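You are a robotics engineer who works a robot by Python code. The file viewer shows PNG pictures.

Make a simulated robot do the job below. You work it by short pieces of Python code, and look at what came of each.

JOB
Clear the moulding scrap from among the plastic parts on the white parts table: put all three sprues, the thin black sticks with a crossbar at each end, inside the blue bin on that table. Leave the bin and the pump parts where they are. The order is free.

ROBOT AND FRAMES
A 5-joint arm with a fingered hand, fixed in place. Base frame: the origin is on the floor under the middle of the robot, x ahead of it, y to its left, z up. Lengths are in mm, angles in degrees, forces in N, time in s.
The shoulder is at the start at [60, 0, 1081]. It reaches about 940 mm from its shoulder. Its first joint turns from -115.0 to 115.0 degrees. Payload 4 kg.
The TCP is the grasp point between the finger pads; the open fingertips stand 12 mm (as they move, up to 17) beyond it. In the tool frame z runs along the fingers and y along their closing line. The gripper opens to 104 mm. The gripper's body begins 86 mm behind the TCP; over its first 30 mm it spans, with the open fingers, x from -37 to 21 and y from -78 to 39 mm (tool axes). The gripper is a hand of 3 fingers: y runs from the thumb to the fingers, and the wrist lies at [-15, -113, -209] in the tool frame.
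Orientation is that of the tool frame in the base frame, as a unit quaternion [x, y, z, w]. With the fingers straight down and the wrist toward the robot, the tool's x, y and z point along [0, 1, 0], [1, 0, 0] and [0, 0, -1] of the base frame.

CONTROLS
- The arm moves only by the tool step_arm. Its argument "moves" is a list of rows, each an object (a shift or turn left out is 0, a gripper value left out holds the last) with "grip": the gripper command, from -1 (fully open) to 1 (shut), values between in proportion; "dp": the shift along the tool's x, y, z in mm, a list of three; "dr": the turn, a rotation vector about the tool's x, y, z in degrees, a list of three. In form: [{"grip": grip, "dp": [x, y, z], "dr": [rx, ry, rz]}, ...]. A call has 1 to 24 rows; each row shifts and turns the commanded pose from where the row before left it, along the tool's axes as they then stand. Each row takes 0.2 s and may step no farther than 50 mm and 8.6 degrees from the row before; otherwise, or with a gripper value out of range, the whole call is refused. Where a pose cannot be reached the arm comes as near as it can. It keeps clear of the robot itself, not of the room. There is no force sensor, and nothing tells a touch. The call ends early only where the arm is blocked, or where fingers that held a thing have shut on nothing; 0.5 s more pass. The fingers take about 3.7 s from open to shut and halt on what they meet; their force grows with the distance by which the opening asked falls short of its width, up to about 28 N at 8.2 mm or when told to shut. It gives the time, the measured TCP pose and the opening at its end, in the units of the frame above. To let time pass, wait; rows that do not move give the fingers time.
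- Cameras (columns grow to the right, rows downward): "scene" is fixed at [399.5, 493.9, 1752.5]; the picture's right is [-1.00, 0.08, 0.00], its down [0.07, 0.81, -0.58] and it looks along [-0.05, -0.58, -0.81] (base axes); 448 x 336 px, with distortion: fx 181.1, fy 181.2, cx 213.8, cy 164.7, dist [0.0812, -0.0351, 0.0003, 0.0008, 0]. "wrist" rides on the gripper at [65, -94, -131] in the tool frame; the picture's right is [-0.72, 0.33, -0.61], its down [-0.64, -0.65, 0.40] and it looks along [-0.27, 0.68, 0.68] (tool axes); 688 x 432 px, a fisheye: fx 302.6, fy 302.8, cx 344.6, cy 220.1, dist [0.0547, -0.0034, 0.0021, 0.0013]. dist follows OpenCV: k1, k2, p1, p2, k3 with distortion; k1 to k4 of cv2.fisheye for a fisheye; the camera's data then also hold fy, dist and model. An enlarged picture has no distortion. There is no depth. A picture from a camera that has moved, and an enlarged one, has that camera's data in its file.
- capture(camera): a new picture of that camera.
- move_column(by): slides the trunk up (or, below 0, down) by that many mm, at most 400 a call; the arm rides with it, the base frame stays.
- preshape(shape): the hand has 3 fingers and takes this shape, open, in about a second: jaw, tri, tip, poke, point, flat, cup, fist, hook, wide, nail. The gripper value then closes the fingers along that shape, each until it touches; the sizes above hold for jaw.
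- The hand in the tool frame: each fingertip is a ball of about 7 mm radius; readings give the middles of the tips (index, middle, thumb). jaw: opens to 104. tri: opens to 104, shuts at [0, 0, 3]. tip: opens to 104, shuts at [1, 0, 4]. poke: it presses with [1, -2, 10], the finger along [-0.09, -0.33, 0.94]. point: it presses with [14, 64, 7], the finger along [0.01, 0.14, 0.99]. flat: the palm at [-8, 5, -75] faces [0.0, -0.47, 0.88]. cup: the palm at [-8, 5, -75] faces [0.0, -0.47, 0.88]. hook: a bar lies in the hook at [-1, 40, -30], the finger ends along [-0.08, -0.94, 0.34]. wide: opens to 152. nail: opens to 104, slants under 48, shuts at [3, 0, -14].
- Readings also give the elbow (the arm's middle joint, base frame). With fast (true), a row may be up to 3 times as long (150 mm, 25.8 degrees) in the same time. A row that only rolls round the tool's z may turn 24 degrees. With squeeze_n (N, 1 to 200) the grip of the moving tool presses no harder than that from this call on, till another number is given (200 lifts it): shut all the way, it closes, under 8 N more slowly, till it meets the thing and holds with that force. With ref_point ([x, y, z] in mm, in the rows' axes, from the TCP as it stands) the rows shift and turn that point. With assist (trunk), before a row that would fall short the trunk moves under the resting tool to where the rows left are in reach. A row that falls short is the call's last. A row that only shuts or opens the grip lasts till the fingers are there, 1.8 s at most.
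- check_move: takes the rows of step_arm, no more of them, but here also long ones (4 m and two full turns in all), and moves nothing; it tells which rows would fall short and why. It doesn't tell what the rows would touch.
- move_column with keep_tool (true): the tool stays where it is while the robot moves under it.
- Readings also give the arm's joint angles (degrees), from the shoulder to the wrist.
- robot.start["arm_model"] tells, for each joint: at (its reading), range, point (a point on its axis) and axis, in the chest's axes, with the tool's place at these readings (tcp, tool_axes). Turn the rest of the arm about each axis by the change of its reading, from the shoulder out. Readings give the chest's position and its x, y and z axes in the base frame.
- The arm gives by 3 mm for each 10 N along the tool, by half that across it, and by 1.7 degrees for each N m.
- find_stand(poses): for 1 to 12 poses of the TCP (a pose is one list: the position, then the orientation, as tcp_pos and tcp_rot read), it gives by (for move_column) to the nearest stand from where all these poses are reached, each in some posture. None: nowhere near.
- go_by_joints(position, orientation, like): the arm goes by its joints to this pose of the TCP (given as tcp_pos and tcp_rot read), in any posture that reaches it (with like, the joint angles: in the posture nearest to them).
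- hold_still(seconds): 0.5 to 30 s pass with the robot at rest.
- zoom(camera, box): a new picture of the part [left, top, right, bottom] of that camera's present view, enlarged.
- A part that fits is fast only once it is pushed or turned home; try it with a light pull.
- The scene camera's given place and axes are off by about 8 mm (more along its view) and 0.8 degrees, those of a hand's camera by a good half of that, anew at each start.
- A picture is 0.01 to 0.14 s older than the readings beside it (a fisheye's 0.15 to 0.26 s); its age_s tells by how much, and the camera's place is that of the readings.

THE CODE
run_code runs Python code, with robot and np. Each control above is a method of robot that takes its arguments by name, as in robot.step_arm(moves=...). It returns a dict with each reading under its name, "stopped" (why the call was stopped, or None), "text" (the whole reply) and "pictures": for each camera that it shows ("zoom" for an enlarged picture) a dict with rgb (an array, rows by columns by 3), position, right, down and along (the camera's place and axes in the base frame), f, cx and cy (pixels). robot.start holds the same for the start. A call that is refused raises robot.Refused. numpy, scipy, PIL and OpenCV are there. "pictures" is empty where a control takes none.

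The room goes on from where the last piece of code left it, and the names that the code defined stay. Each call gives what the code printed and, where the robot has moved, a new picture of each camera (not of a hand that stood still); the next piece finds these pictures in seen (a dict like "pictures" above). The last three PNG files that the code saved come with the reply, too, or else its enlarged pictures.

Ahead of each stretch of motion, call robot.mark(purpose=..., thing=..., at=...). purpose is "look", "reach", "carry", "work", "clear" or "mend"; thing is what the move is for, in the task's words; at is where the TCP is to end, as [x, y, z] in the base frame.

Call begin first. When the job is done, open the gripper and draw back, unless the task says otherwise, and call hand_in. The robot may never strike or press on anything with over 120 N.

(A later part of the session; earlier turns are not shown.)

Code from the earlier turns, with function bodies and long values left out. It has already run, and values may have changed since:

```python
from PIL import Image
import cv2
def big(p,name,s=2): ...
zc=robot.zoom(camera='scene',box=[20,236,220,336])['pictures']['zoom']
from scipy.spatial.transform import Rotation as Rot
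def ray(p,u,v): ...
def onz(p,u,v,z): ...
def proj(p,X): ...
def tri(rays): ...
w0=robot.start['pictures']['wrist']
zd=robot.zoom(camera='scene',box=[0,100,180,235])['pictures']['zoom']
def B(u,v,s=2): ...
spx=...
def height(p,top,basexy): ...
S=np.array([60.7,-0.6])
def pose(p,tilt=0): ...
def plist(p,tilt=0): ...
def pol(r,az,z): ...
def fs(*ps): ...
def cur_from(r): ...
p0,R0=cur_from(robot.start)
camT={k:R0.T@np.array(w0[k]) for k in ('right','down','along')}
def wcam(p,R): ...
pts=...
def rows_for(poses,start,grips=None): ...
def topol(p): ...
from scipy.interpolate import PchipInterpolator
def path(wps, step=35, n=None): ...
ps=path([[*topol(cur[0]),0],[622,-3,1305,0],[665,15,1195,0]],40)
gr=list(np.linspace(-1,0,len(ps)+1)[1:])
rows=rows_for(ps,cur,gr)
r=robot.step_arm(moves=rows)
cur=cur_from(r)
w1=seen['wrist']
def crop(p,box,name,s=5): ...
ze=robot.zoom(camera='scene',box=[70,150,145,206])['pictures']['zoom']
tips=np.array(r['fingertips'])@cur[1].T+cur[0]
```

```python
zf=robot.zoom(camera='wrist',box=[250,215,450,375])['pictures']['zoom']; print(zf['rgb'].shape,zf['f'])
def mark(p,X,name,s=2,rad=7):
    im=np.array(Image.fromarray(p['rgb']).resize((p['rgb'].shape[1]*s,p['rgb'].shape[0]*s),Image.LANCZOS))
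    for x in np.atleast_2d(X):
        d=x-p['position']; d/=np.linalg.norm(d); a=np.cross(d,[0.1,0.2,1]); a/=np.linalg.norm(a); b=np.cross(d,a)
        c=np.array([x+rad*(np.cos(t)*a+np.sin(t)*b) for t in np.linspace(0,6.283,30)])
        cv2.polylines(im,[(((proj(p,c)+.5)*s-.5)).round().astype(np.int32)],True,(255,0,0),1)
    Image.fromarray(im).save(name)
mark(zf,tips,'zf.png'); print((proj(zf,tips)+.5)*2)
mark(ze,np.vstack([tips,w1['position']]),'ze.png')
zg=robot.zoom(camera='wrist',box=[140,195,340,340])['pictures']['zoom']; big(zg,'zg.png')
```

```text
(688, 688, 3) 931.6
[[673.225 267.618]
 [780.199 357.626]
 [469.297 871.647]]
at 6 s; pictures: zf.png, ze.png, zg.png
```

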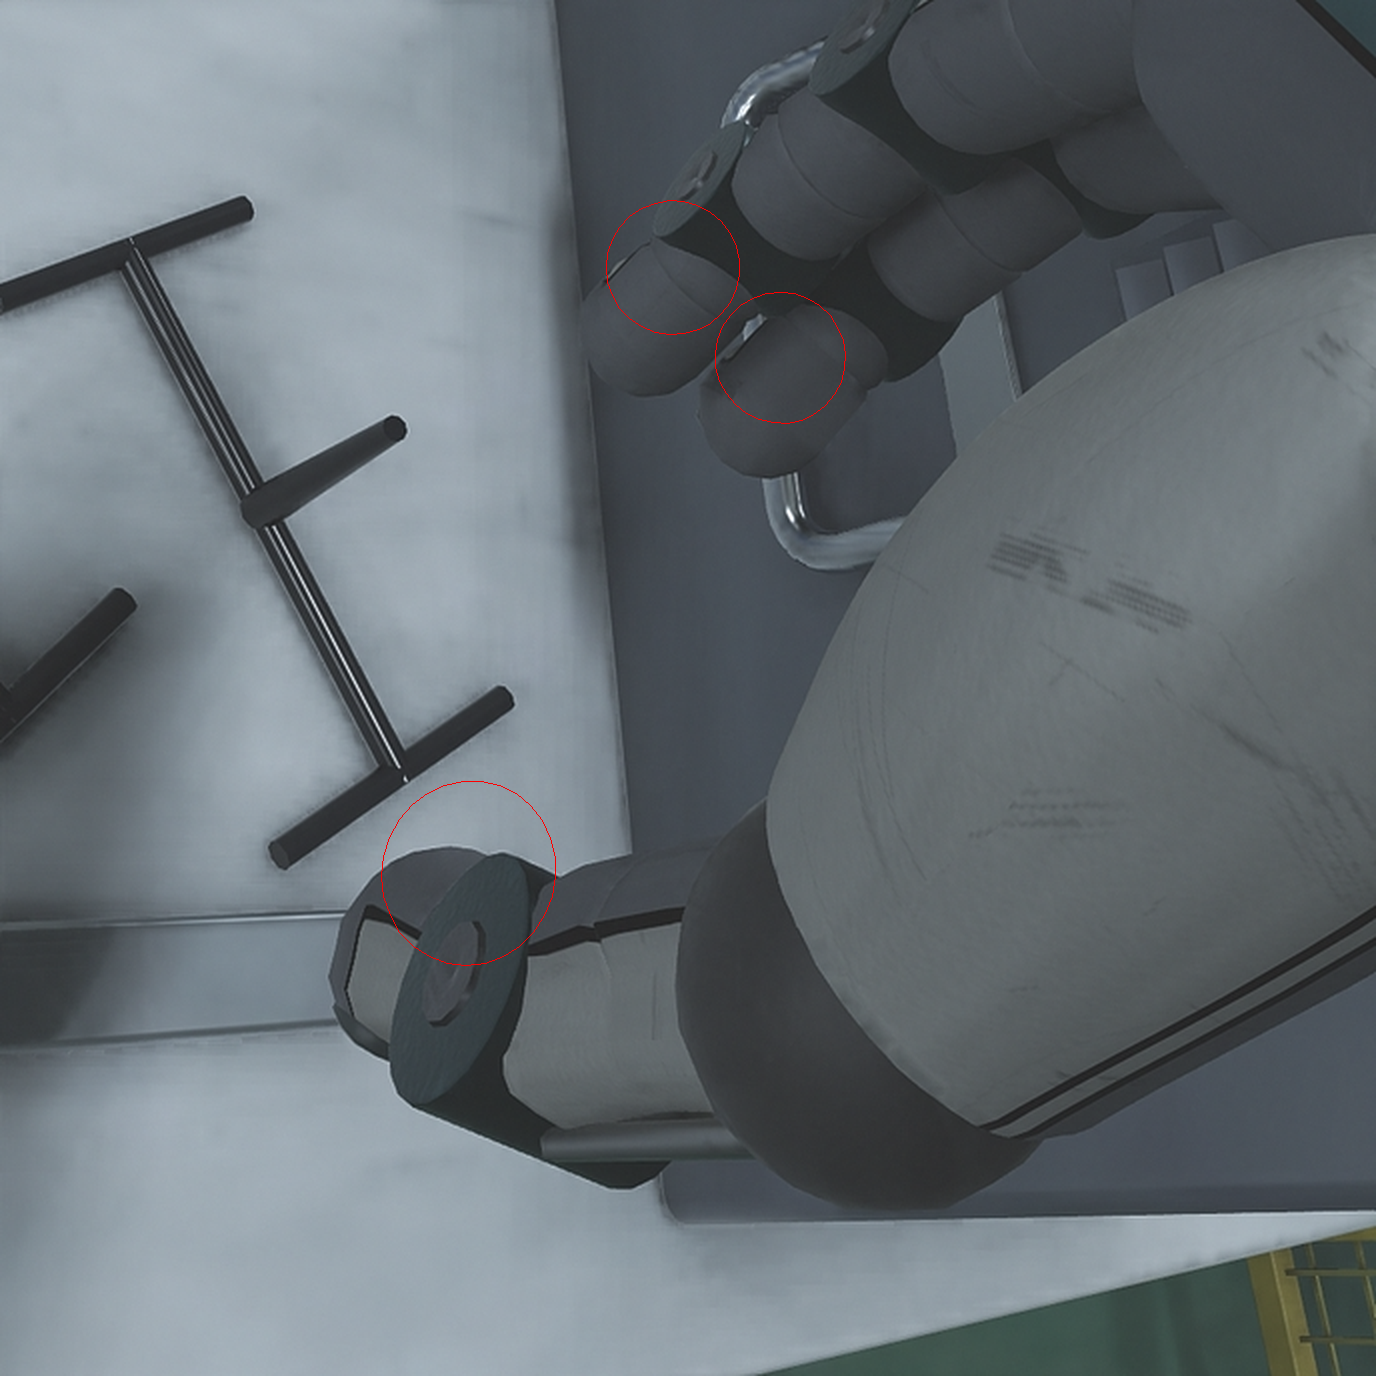

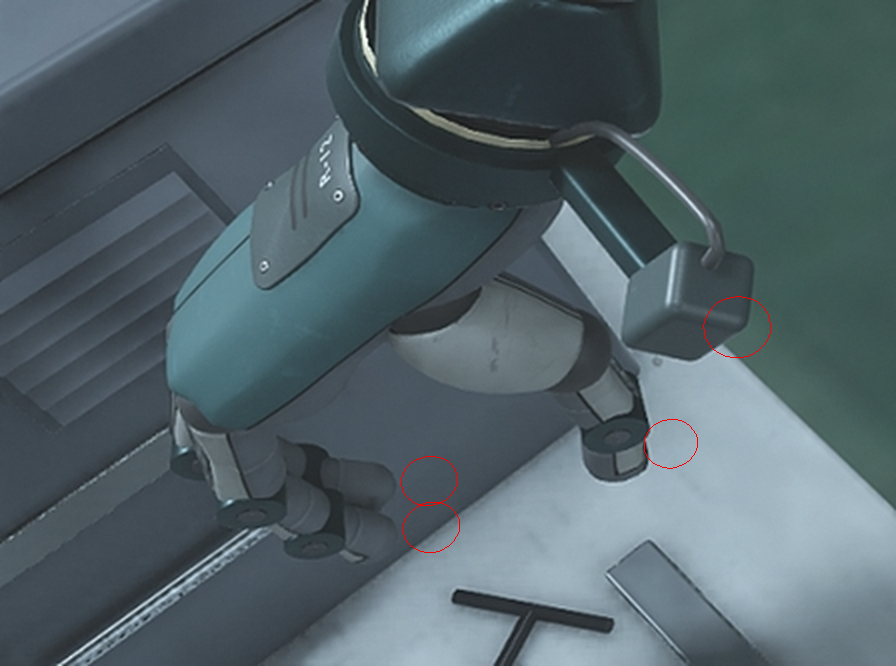

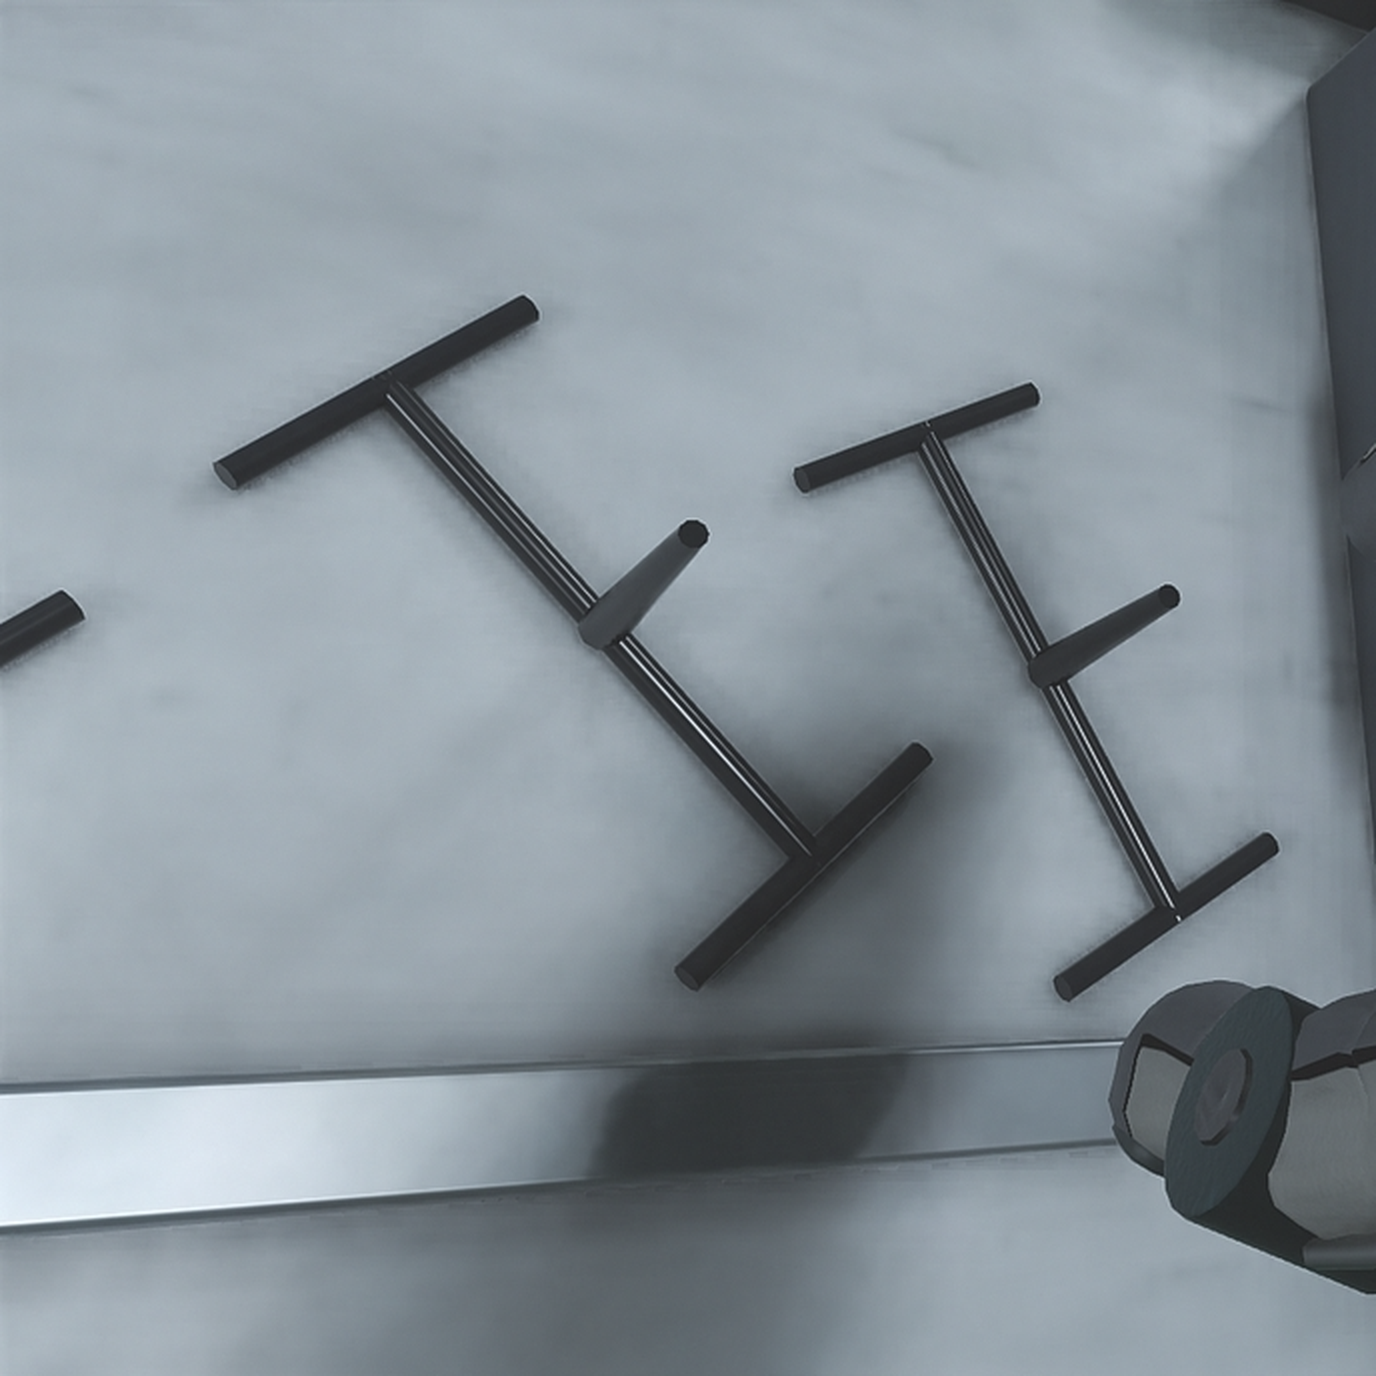

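```python
zh=robot.zoom(camera='wrist',box=[25,160,155,305])['pictures']['zoom']; big(zh,'zh.png')
print({a:b for a,b in zh.items() if a!='rgb'})
zi=robot.zoom(camera='wrist',box=[100,20,220,160])['pictures']['zoom']; big(zi,'zi.png')
print({a:b for a,b in zi.items() if a!='rgb'})
```

```text
{'position': array([ 596.2,  214.7, 1327.5]), 'right': array([ 0.49 , -0.623,  0.61 ]), 'down': array([-0.484, -0.776, -0.404]), 'along': array([ 0.725, -0.098, -0.682]), 'f': 754.5, 'cx': 1220.1, 'cy': 294.5, 'age_s': 0.162}
{'position': array([ 596.2,  214.7, 1327.5]), 'right': array([ 0.49 , -0.623,  0.61 ]), 'down': array([-0.484, -0.776, -0.404]), 'along': array([ 0.725, -0.098, -0.682]), 'f': 910.7, 'cx': 1081.1, 'cy': 879.9, 'age_s': 0.162}
at 6 s; pictures: zh.png, zi.png
```

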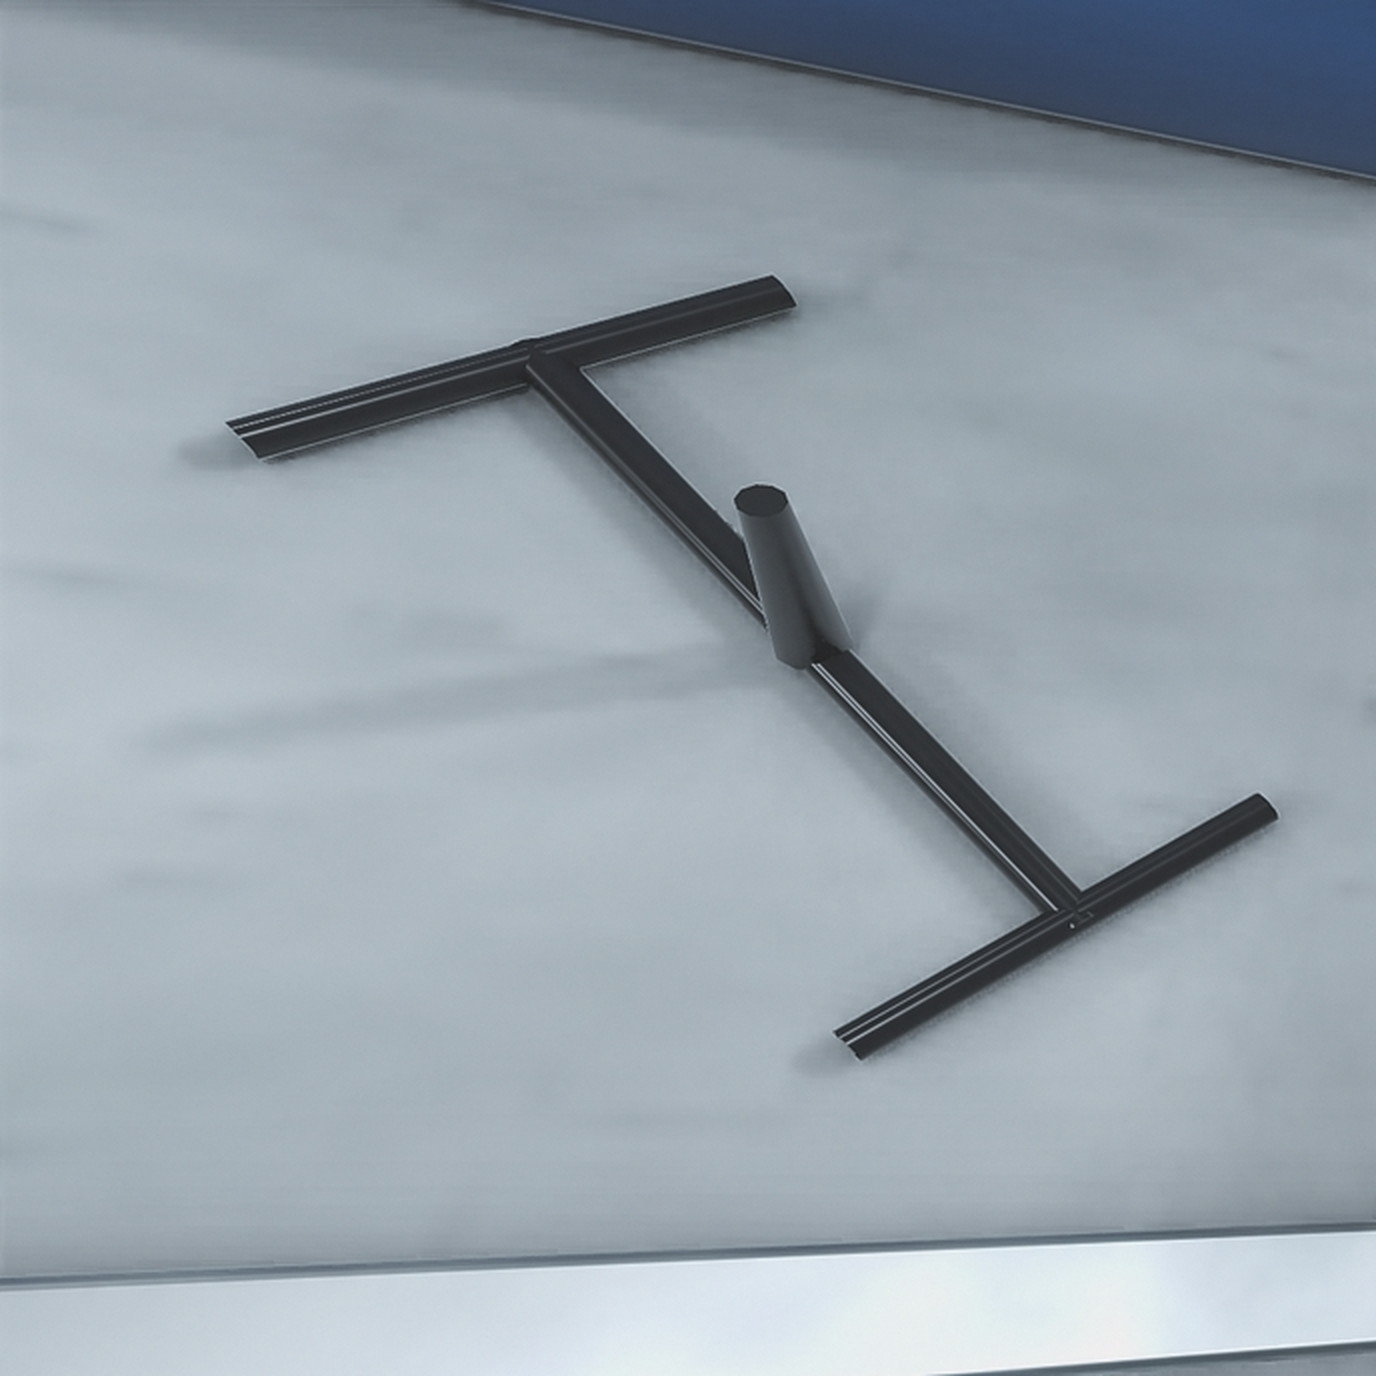

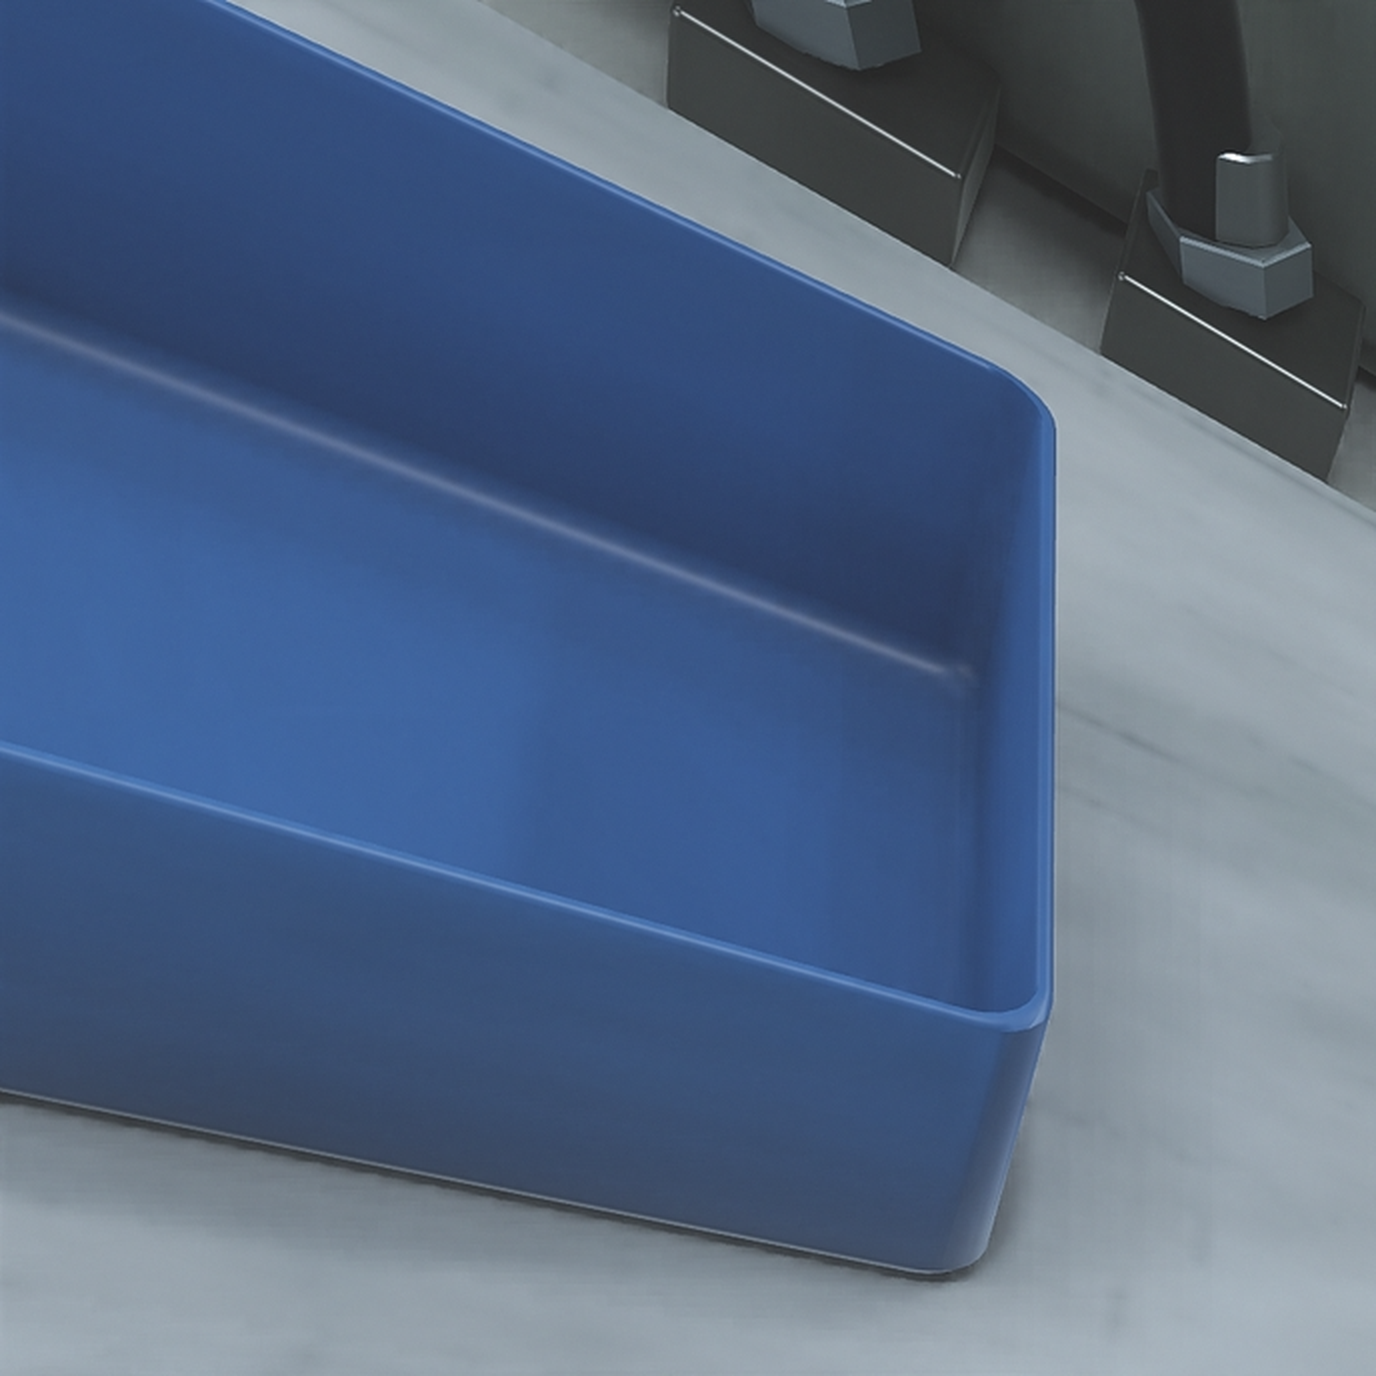

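```python
from scipy.optimize import least_squares
obs=[] # (cam kind, pic, name or fixed xyz, (u,v), sigma px in pic)
for k,(p,D) in spx.items():
    for n,q in D.items():
        if n!='base': obs.append(('s',p,(k,n),B(*q),1.0))
W={'A':(zg,dict(e2a=(1035,392),e2b=(802,480),j2=(923,435),j1=(1174,913),e1a=(1273,842),e1b=(1063,989),top=(1169,596))),
'B':(zg,dict(e2a=(531,307),e2b=(225,475),j2=(387,386),j1=(812,860),e1a=(925,752),e1b=(686,978),top=(693,534))),
'C':(zh,dict(e2a=(784,291),e2b=(243,441),j2=(538,360),j1=(1072,915),e1a=(1268,806),e1b=(847,1046),top=(761,501)))}
for k,(p,D) in W.items():
    for n,q in D.items(): obs.append(('w',p,(k,n),B(*q),1.5))
for t,q in zip(tips,((650,328),(765,410),(440,958))): obs.append(('w',zf,t,B(*q),5))
for t,q in zip(tips,((368,537),(369,486),(617,455))): obs.append(('s',ze,t,B(*q),3))
free={'bin1':[812,392,1050],'bin3':[910,521,1050],'tb2':[1035,232,970],'stain':[775,-820,0]}
obs+= [('s',zc,'bin1',B(299,277),2),('w',zi,'bin1',B(1033,1017),5),('s',zc,'bin3',B(78,522),2),('w',zi,'bin3',B(1036,397),5),('s',zd,'tb2',B(262,661),2),('w',zg,'tb2',B(1307,92),4),('s',zd,'stain',B(843,310),4),('w',w0,'stain',B(497,628),3)]
def corr(p,e):
    c=dict(p); M=np.stack([p['right'],p['down'],p['along']],1)
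    c['position']=p['position']+M@e[:3]
    M=M@Rot.from_rotvec(e[3:],degrees=True).as_matrix()
    c['right'],c['down'],c['along']=M.T; return c
def spt(x,k,n):
    z,L,Wd,H=x[12:16]; i=16+3*'ABC'.index(k); cx,cy,a=x[i:i+3]; a=np.radians(a)
    u=np.array([np.cos(a),np.sin(a),0]); v=np.array([np.sin(a),-np.cos(a),0]); c=np.array([cx,cy,z])
    if n=='top': return c+[0,0,H]
    if n=='base': return c
    q=c+u*L/2*(1 if n[1]=='2' else -1)
    if n[0]=='e': q=q+v*Wd/2*(1 if n[2]=='a' else -1)
    return q
def fit():
    fk=list(free)
    def res(x):
        o=list(x[:3]/[5,5,8])+list(x[3:6]/0.55)+list(x[6:9]/[3.5,3.5,5])+list(x[9:12]/0.35)
        for kind,p,n,uv,sg in obs:
            X=spt(x,*n) if isinstance(n,tuple) else (x[25+3*fk.index(n):28+3*fk.index(n)] if isinstance(n,str) else n)
            o+=list((proj(corr(p,x[:6] if kind=='s' else x[6:12]),X)[0]-uv)/sg)
        o.append(x[25+3*fk.index('stain')+2]/2); o.append((x[25+3*fk.index('tb2')+2]-x[12]+3)/2)
        return np.array(o)
    x0=np.r_[np.zeros(12),973,122,65,55,833,163,75,766,232,90,674,350,90,np.concatenate([free[k] for k in fk])]
    s=least_squares(res,x0,loss='soft_l1',f_scale=2); x=s.x; sd=np.sqrt(np.diag(np.linalg.inv(s.jac.T@s.jac)))
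    print('rms',np.sqrt(np.mean(s.fun**2)),'max',np.abs(s.fun).max(),np.abs(s.fun).argmax())
    print('scene',x[:6],'wrist',x[6:12]); print('z L W H',x[12:16],sd[12:16])
    for i,k in enumerate('ABC'): print(k,x[16+3*i:19+3*i],sd[16+3*i:19+3*i])
    for i,k in enumerate(fk): print(k,x[25+3*i:28+3*i])
    return x
X=fit()
```

```text
rms 0.5768946465127759 max 2.0986582526959467 7
scene [ 6.971 -4.698 13.946 -0.003  0.069 -0.827] wrist [ 3.307 -7.345  2.408 -0.481 -0.227  0.425]
z L W H [1005.972  115.215   60.359   51.571] [5.462 1.717 0.928 1.003]
A [796.42  177.34   75.258] [3.182 1.502 0.391]
B [733.197 240.527  90.132] [2.437 1.057 0.365]
C [644.781 349.855  90.131] [1.866 2.082 0.345]
bin1 [ 779.388  390.848 1073.19 ]
bin3 [ 871.834  514.262 1070.002]
tb2 [ 984.875  244.376 1003.199]
stain [ 768.506 -813.754    0.019]
at 6 s; pictures: none, as the robot has not moved
```

```python
S=np.array([60.4,0.4])
def go(wps,step=35,n=None,grips=None,extra=[],**kw):
    global cur,last,ctilt
    ps=path([[*topol(cur[0]),ctilt]]+wps,step,n)
    if callable(grips): grips=grips(len(ps))
    rows=rows_for(ps,cur,grips)+extra
    last=robot.step_arm(moves=rows,**kw); cur=cur_from(last); ctilt=wps[-1][3]
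    print('rows',len(rows),'stopped',last['stopped'],'tcp',cur[0],'err',cur[0]-ps[-1][0],'rot err',Rot.from_matrix(ps[-1][1].T@cur[1]).as_rotvec(degrees=True),'w',last['grip_width'],last['fingertips'],last['joint angles'],last['chest position'])
ctilt=0
def at(p,t=0): return [*topol(p),t]
go([[676,26.5,1140,0],at([644,351,1095])],35)
```

```text
rows 8 stopped None tcp [ 645.3  351.2 1095. ] err [1.3 0.2 0. ] rot err [0.157 0.042 0.007] w 51.4 [[5.5, 33.0, 3.8], [-10.6, 33.0, 4.1], [0.0, -34.0, 3.0]] [-29.7, 40.8, 0.0, 81.9, 0.0, 20.4, 0.0] [0.5, 0.9, 1230.9]
at 8 s; pictures: scene, wrist
```

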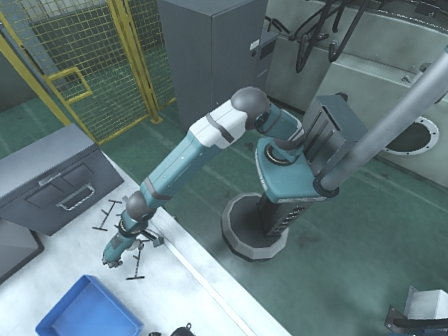

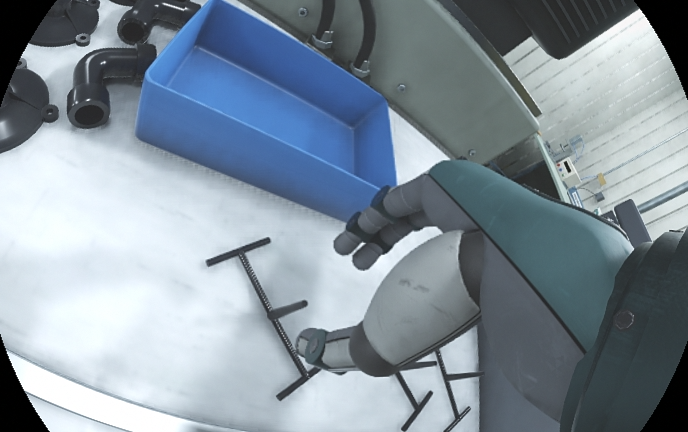

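```python
w2=seen['wrist']; cur2=cur; tips2=np.array(last['fingertips'])@cur[1].T+cur[0]
zj=robot.zoom(camera='wrist',box=[195,225,385,405])['pictures']['zoom']
names=('e2a','e2b','j2','j1','e1a','e1b','top')
mark(corr(zj,X[6:12]),np.array([spt(X,'C',n) for n in names]),'zj.png',rad=2.5)
print(dict(zip(names,((proj(corr(zj,X[6:12]),[spt(X,'C',n) for n in names])+.5)*2).round().tolist())))
zk=robot.zoom(camera='wrist',box=[375,340,495,432])['pictures']['zoom']; big(zk,'zk.png')
zl=robot.zoom(camera='scene',box=[95,225,170,285])['pictures']['zoom']; mark(corr(zl,X[:6]),tips2,'zl.png')
```

```text
{'e2a': [628.0, 118.0], 'e2b': [199.0, 280.0], 'j2': [433.0, 192.0], 'j1': [843.0, 1029.0], 'e1a': [1010.0, 878.0], 'e1b': [639.0, 1212.0], 'top': [843.0, 514.0]}
at 8 s; pictures: zj.png, zk.png, zl.png
```

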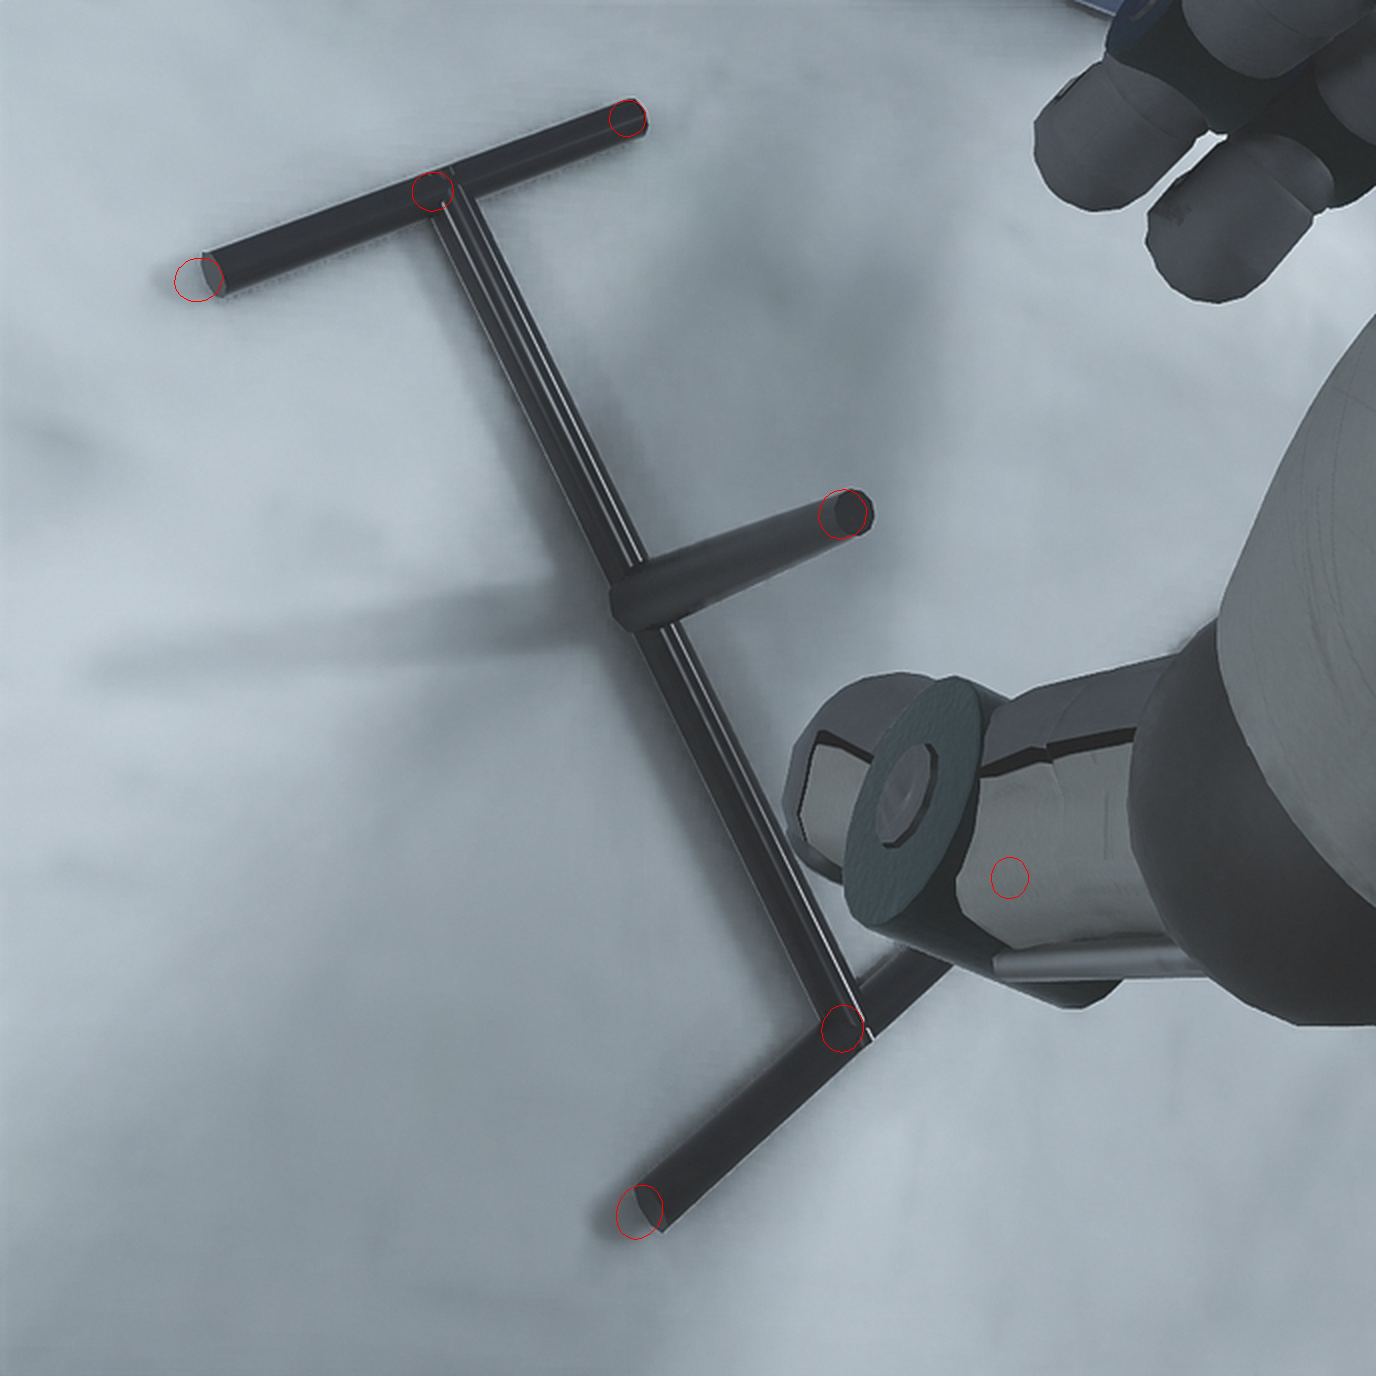

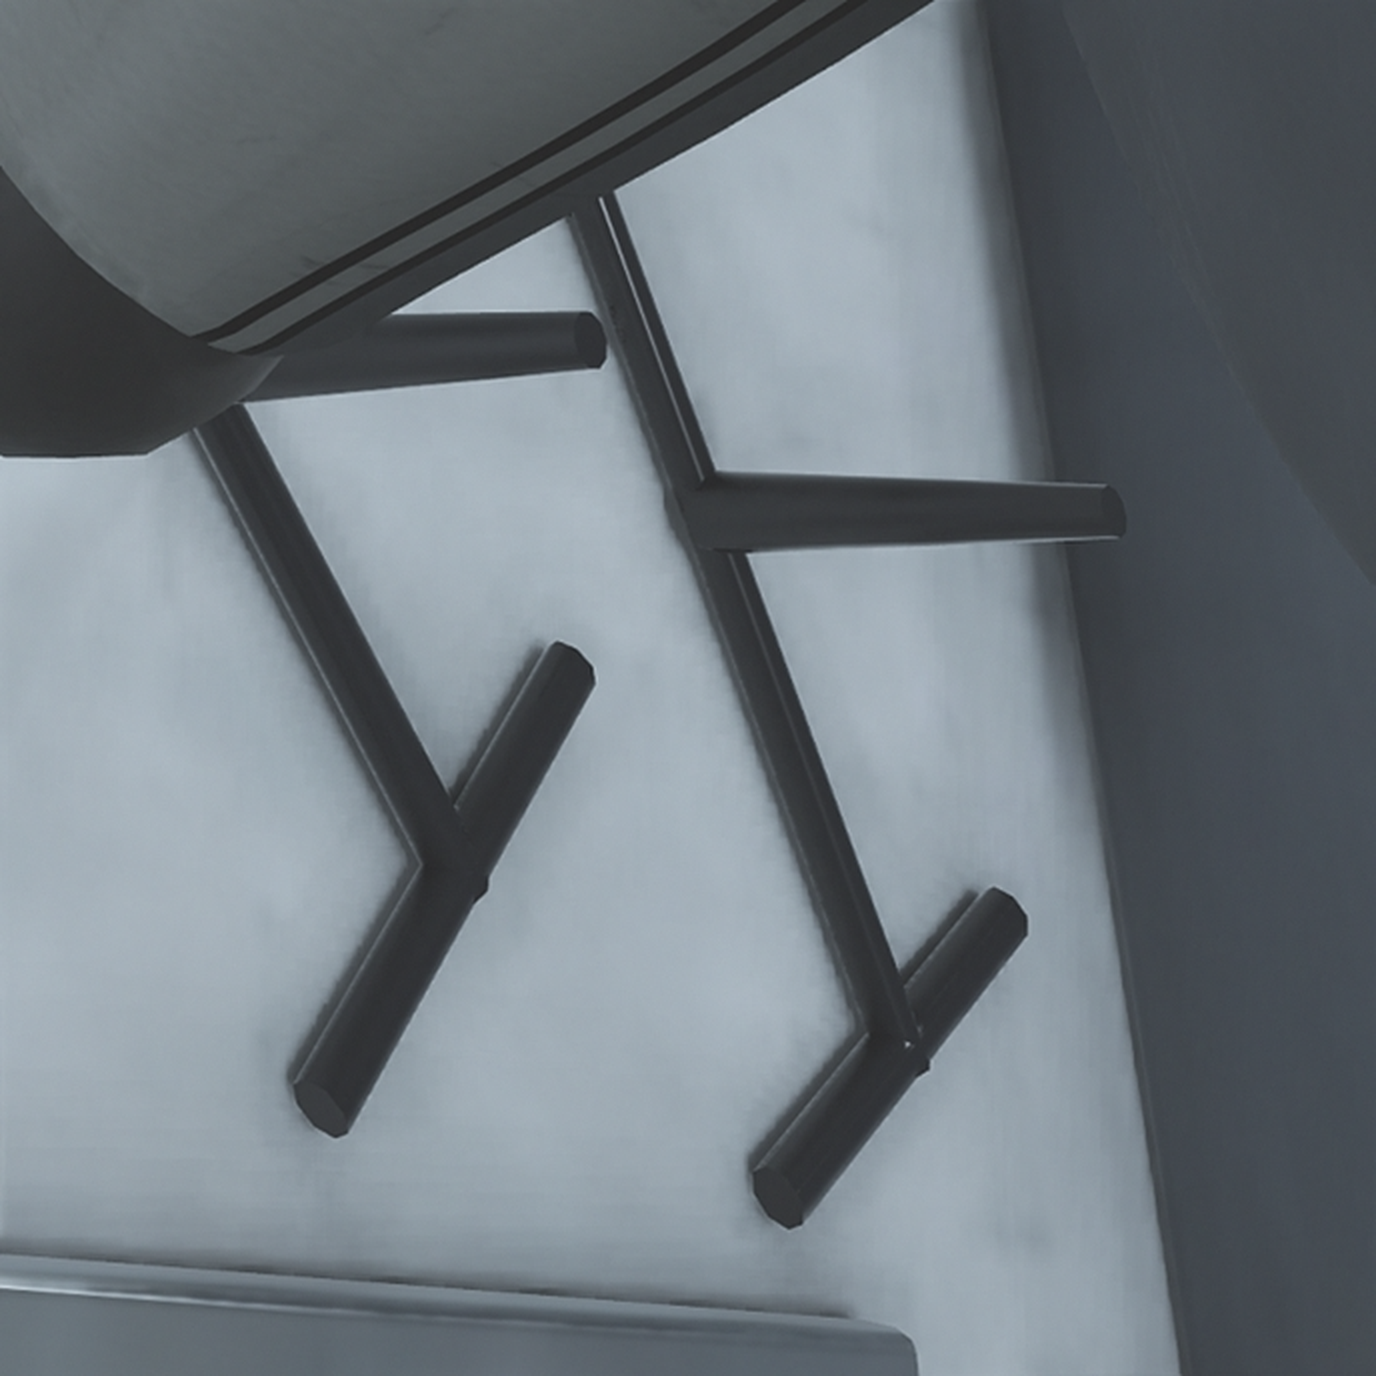

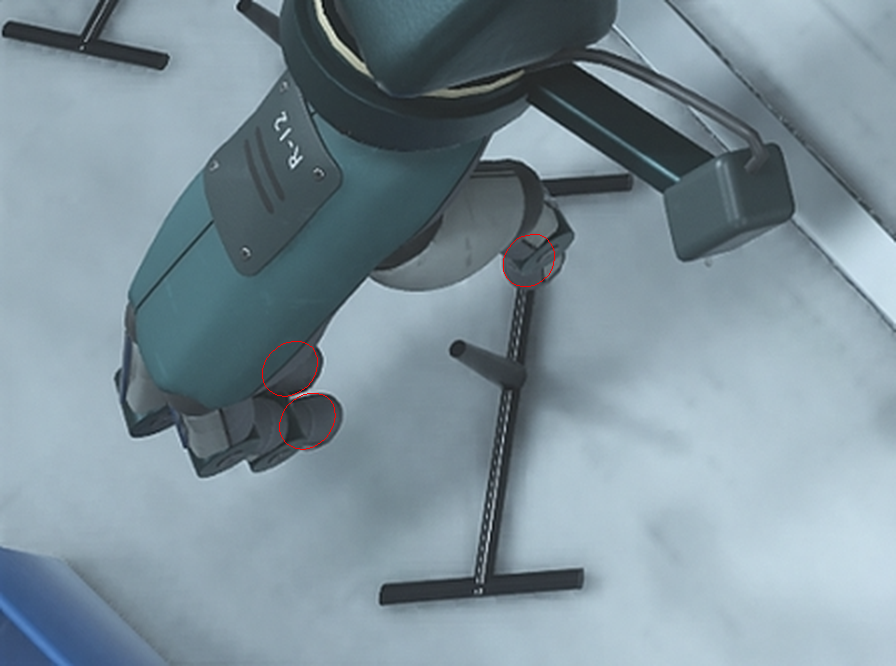

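```python
for n,q in dict(e2a=(642,116),e2b=(213,275),j2=(446,191),j1=(852,1024),e1b=(649,1208),top=(854,512)).items(): obs.append(('w',zj,('C',n),B(*q),1.5))
for n,q in dict(top=(591,340),e1a=(577,661),e1b=(321,1107)).items(): obs.append(('w',zk,('B',n),B(*q),2.5))
for n,q in dict(top=(1113,511),e1a=(1009,907),e1b=(778,1197)).items(): obs.append(('w',zk,('A',n),B(*q),2.5))
obs+=[('s',zl,tips2[0],B(313,419),3),('s',zl,tips2[2],B(534,258),3)]
X=fit()
c3=crop(w2,(110,0,430,230),'c3.png',4)
```

```text
rms 0.5708682725987374 max 2.3743727647915236 7
scene [ 4.065 -2.672 14.969  0.01   0.277 -0.569] wrist [ 3.223 -8.31   2.639 -0.704 -0.167  0.593]
z L W H [1007.782  114.573   60.095   51.186] [2.038 0.273 0.235 0.347]
A [795.236 177.287  74.95 ] [1.453 0.939 0.226]
B [732.742 240.442  89.818] [1.39  0.771 0.198]
C [645.424 349.734  89.751] [1.384 0.562 0.158]
bin1 [ 779.539  389.784 1074.482]
bin3 [ 872.15   512.09  1071.202]
tb2 [ 982.851  243.037 1005.001]
stain [ 764.232 -813.627    0.02 ]
at 8 s; pictures: c3.png
```

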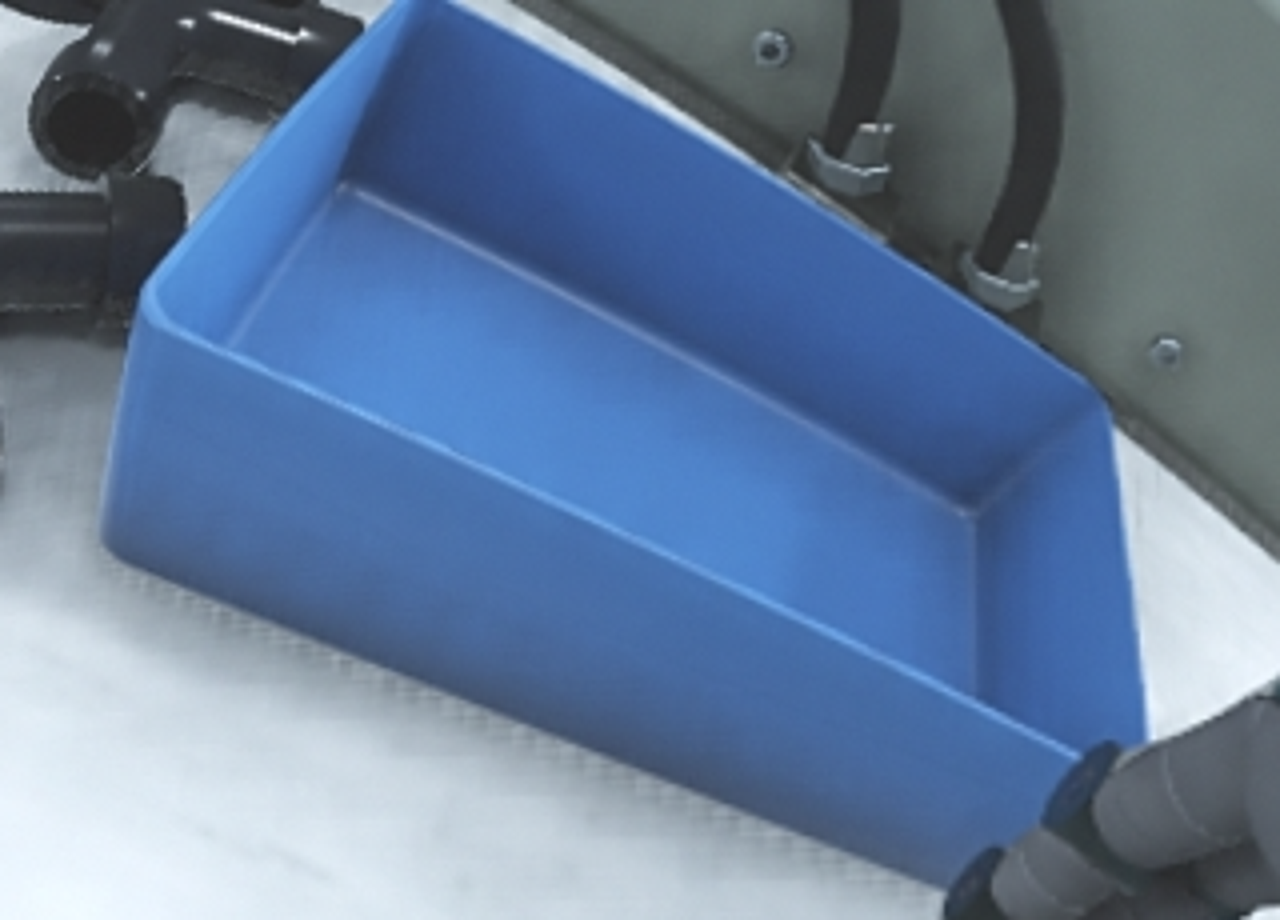

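```python
cw=lambda p:corr(p,X[6:12]); cs=lambda p:corr(p,X[:6])
print('bin2',tri([ray(cw(w2),*c3(148,305)),ray(cs(zc),*B(532,512))]))
print('bin3',tri([ray(cw(w2),*c3(1100,392)),ray(cs(zc),*B(78,522)),ray(cw(zi),*B(1036,397))]))
ZR=1074; ZT=1005
def line(p,a,b,z): return onz(p,*a,z)[:2],onz(p,*b,z)[:2]
def isect(l,m):
    t=np.linalg.solve(np.stack([l[1]-l[0],m[0]-m[1]],1),m[0]-l[0]); return l[0]+t[0]*(l[1]-l[0])
p=cw(w2)
near=line(p,c3(200,343),c3(1060,750),ZR); far=line(p,c3(455,3),c3(1080,378),ZR); left=line(p,c3(160,275),c3(398,5),ZR); right=line(p,c3(1110,420),c3(1144,730),ZR)
BC=np.array([isect(near,right),isect(near,left),isect(far,left),isect(far,right)]); print(BC, [np.linalg.norm(BC[i]-BC[i-1]) for i in range(4)])
bc=BC.mean(0); bl=(BC[1]-BC[0]+BC[2]-BC[3]); bl/=np.linalg.norm(bl); bs=np.array([bl[1],-bl[0]])
print(bc,topol([*bc,0]),np.degrees(np.arctan2(bs[1],bs[0])))
tob=lambda q:np.array([(q[:2]-bc)@bl,(q[:2]-bc)@bs,q[2]])
for q in ((343,186),(970,514)): print('floor',tob(onz(p,*c3(*q),ZT+4)))
for q in ((130,565),(930,885)): print('foot',tob(onz(p,*c3(*q),ZT)))
print('floor corner',tri([ray(p,*c3(970,514)),ray(cw(zi),*B(965,676)),ray(cs(zc),*B(163,501))]))
tb1=onz(cs(zd),*B(606,402),ZT);tb2=onz(cs(zd),*B(262,661),ZT)
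print('toolbox',tb1,tb2,height(cs(zd),B(464,212),tb1))
print('toolbox by wrist',onz(cw(zf),*B(556,10),ZT),onz(cw(zf),*B(632,840),ZT),onz(cw(zf),*B(664,1218),ZT))
```

```text
bin2 (array([ 596.353,  528.709, 1076.144]), [0.3, 0.3])
bin3 (array([ 871.303,  512.311, 1072.594]), [1.3, 0.8, 1.3])
[[777.541 388.23 ]
 [593.373 529.105]
 [687.722 652.683]
 [872.879 510.904]] [np.float64(155.3642760934087), np.float64(231.86993194311623), np.float64(155.47758314981658), np.float64(233.20452699201962)]
[732.879 520.23 ] [849.971  37.704   0.   ] 52.572297106627474
floor [ 112.904   73.57  1009.   ]
floor [-113.049   75.335 1009.   ]
foot [ 107.422  -75.224 1005.   ]
foot [-102.605  -74.682 1005.   ]
floor corner (array([ 863.775,  508.493, 1011.821]), [0.9, 1.4, 1.2])
toolbox [ 763.357   22.955 1005.   ] [ 982.886  242.216 1005.   ] [ 762.832   22.535 1266.302]
toolbox by wrist [ 954.296  215.158 1005.   ] [ 811.263   72.744 1005.   ] [ 761.818   24.402 1005.   ]
at 8 s; pictures: none, as the robot has not moved
```

```python
def gpos(k,z=1030,t=0):
    c=spt(X,k,'base').copy(); c[2]=z; _,R=pose(c,t)
    q=c-R@np.array([-2.2,1.0,3.5]); q[2]=z; return q
g=gpos('C'); print(g)
robot.mark(purpose='reach',thing='sprue nearest the bin',at=[float(v) for v in g])
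go([at(g)],n=5,grips=[0.1,0.2,0.3,0.4,0.45],extra=[{'grip':1.0}],squeeze_n=10)
```

```text
[ 643.468  351.153 1030.   ]
rows 6 stopped None tcp [ 641.   349.7 1027.8] err [-2.468 -1.453 -2.2  ] rot err [-0.058 -0.099 -0.059] w 0.0 [[5.9, 0.2, 2.9], [-11.0, 6.6, 4.6], [0.0, -6.7, 3.5]] [-29.7, 46.1, 0.0, 84.4, 0.0, 12.3, -0.1] [0.6, 0.9, 1230.9]
at 12 s; pictures: scene, wrist
```

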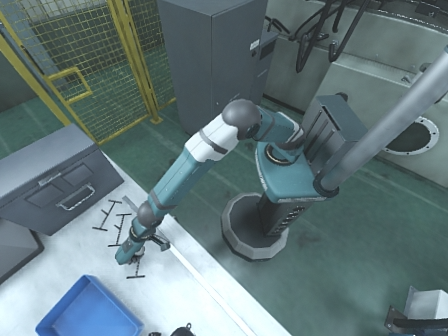

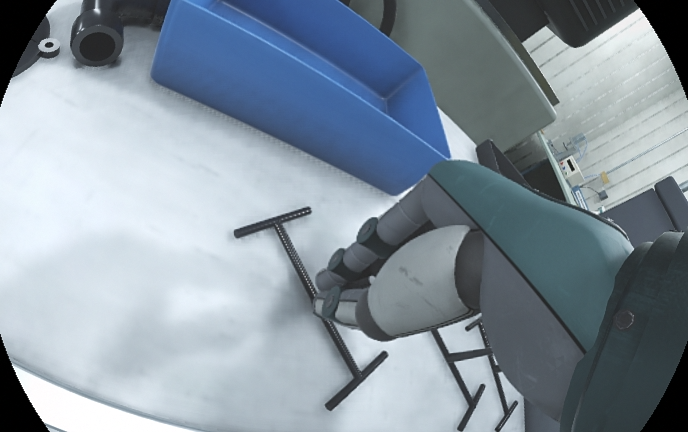

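```python
print(last['text'])
def tipsw(): return np.array(last['fingertips'])@cur[1].T+cur[0]
zm=robot.zoom(camera='wrist',box=[220,200,440,420])['pictures']['zoom']
mark(cw(zm),np.array([spt(X,'C',n) for n in names+('base',)]),'zm.png',rad=2.5)
zn=robot.zoom(camera='wrist',box=[290,240,400,340])['pictures']['zoom']; mark(cw(zn),tipsw(),'zn.png')
zo=robot.zoom(camera='scene',box=[100,225,175,285])['pictures']['zoom']; mark(cs(zo),np.array([spt(X,'C',n) for n in names+('base',)]),'zo.png',s=3,rad=2.5)
```

```text
clock: 11.6
tcp_pos: [641.0, 349.7, 1027.8]
tcp_rot: [0.501, 0.865, 0.0, 0.001]
grip_width: 0.0
shape: jaw
fingertips: [[5.9, 0.2, 2.9], [-11.0, 6.6, 4.6], [0.0, -6.7, 3.5]]
joint angles: [-29.7, 46.1, 0.0, 84.4, 0.0, 12.3, -0.1]
elbow: [295.8, 133.2, 1440.1]
joints allow a turn about the tool's z of: [0.0, 0.0]
trunk travel left (down, up): [-744.0, 246.0]
chest position: [0.6, 0.9, 1230.9]
chest axes: [[1.0, 0.0, -0.0001], [0.0, 1.0, -0.0002], [0.0001, 0.0002, 1.0]]
at 12 s; pictures: zm.png, zn.png, zo.png
```

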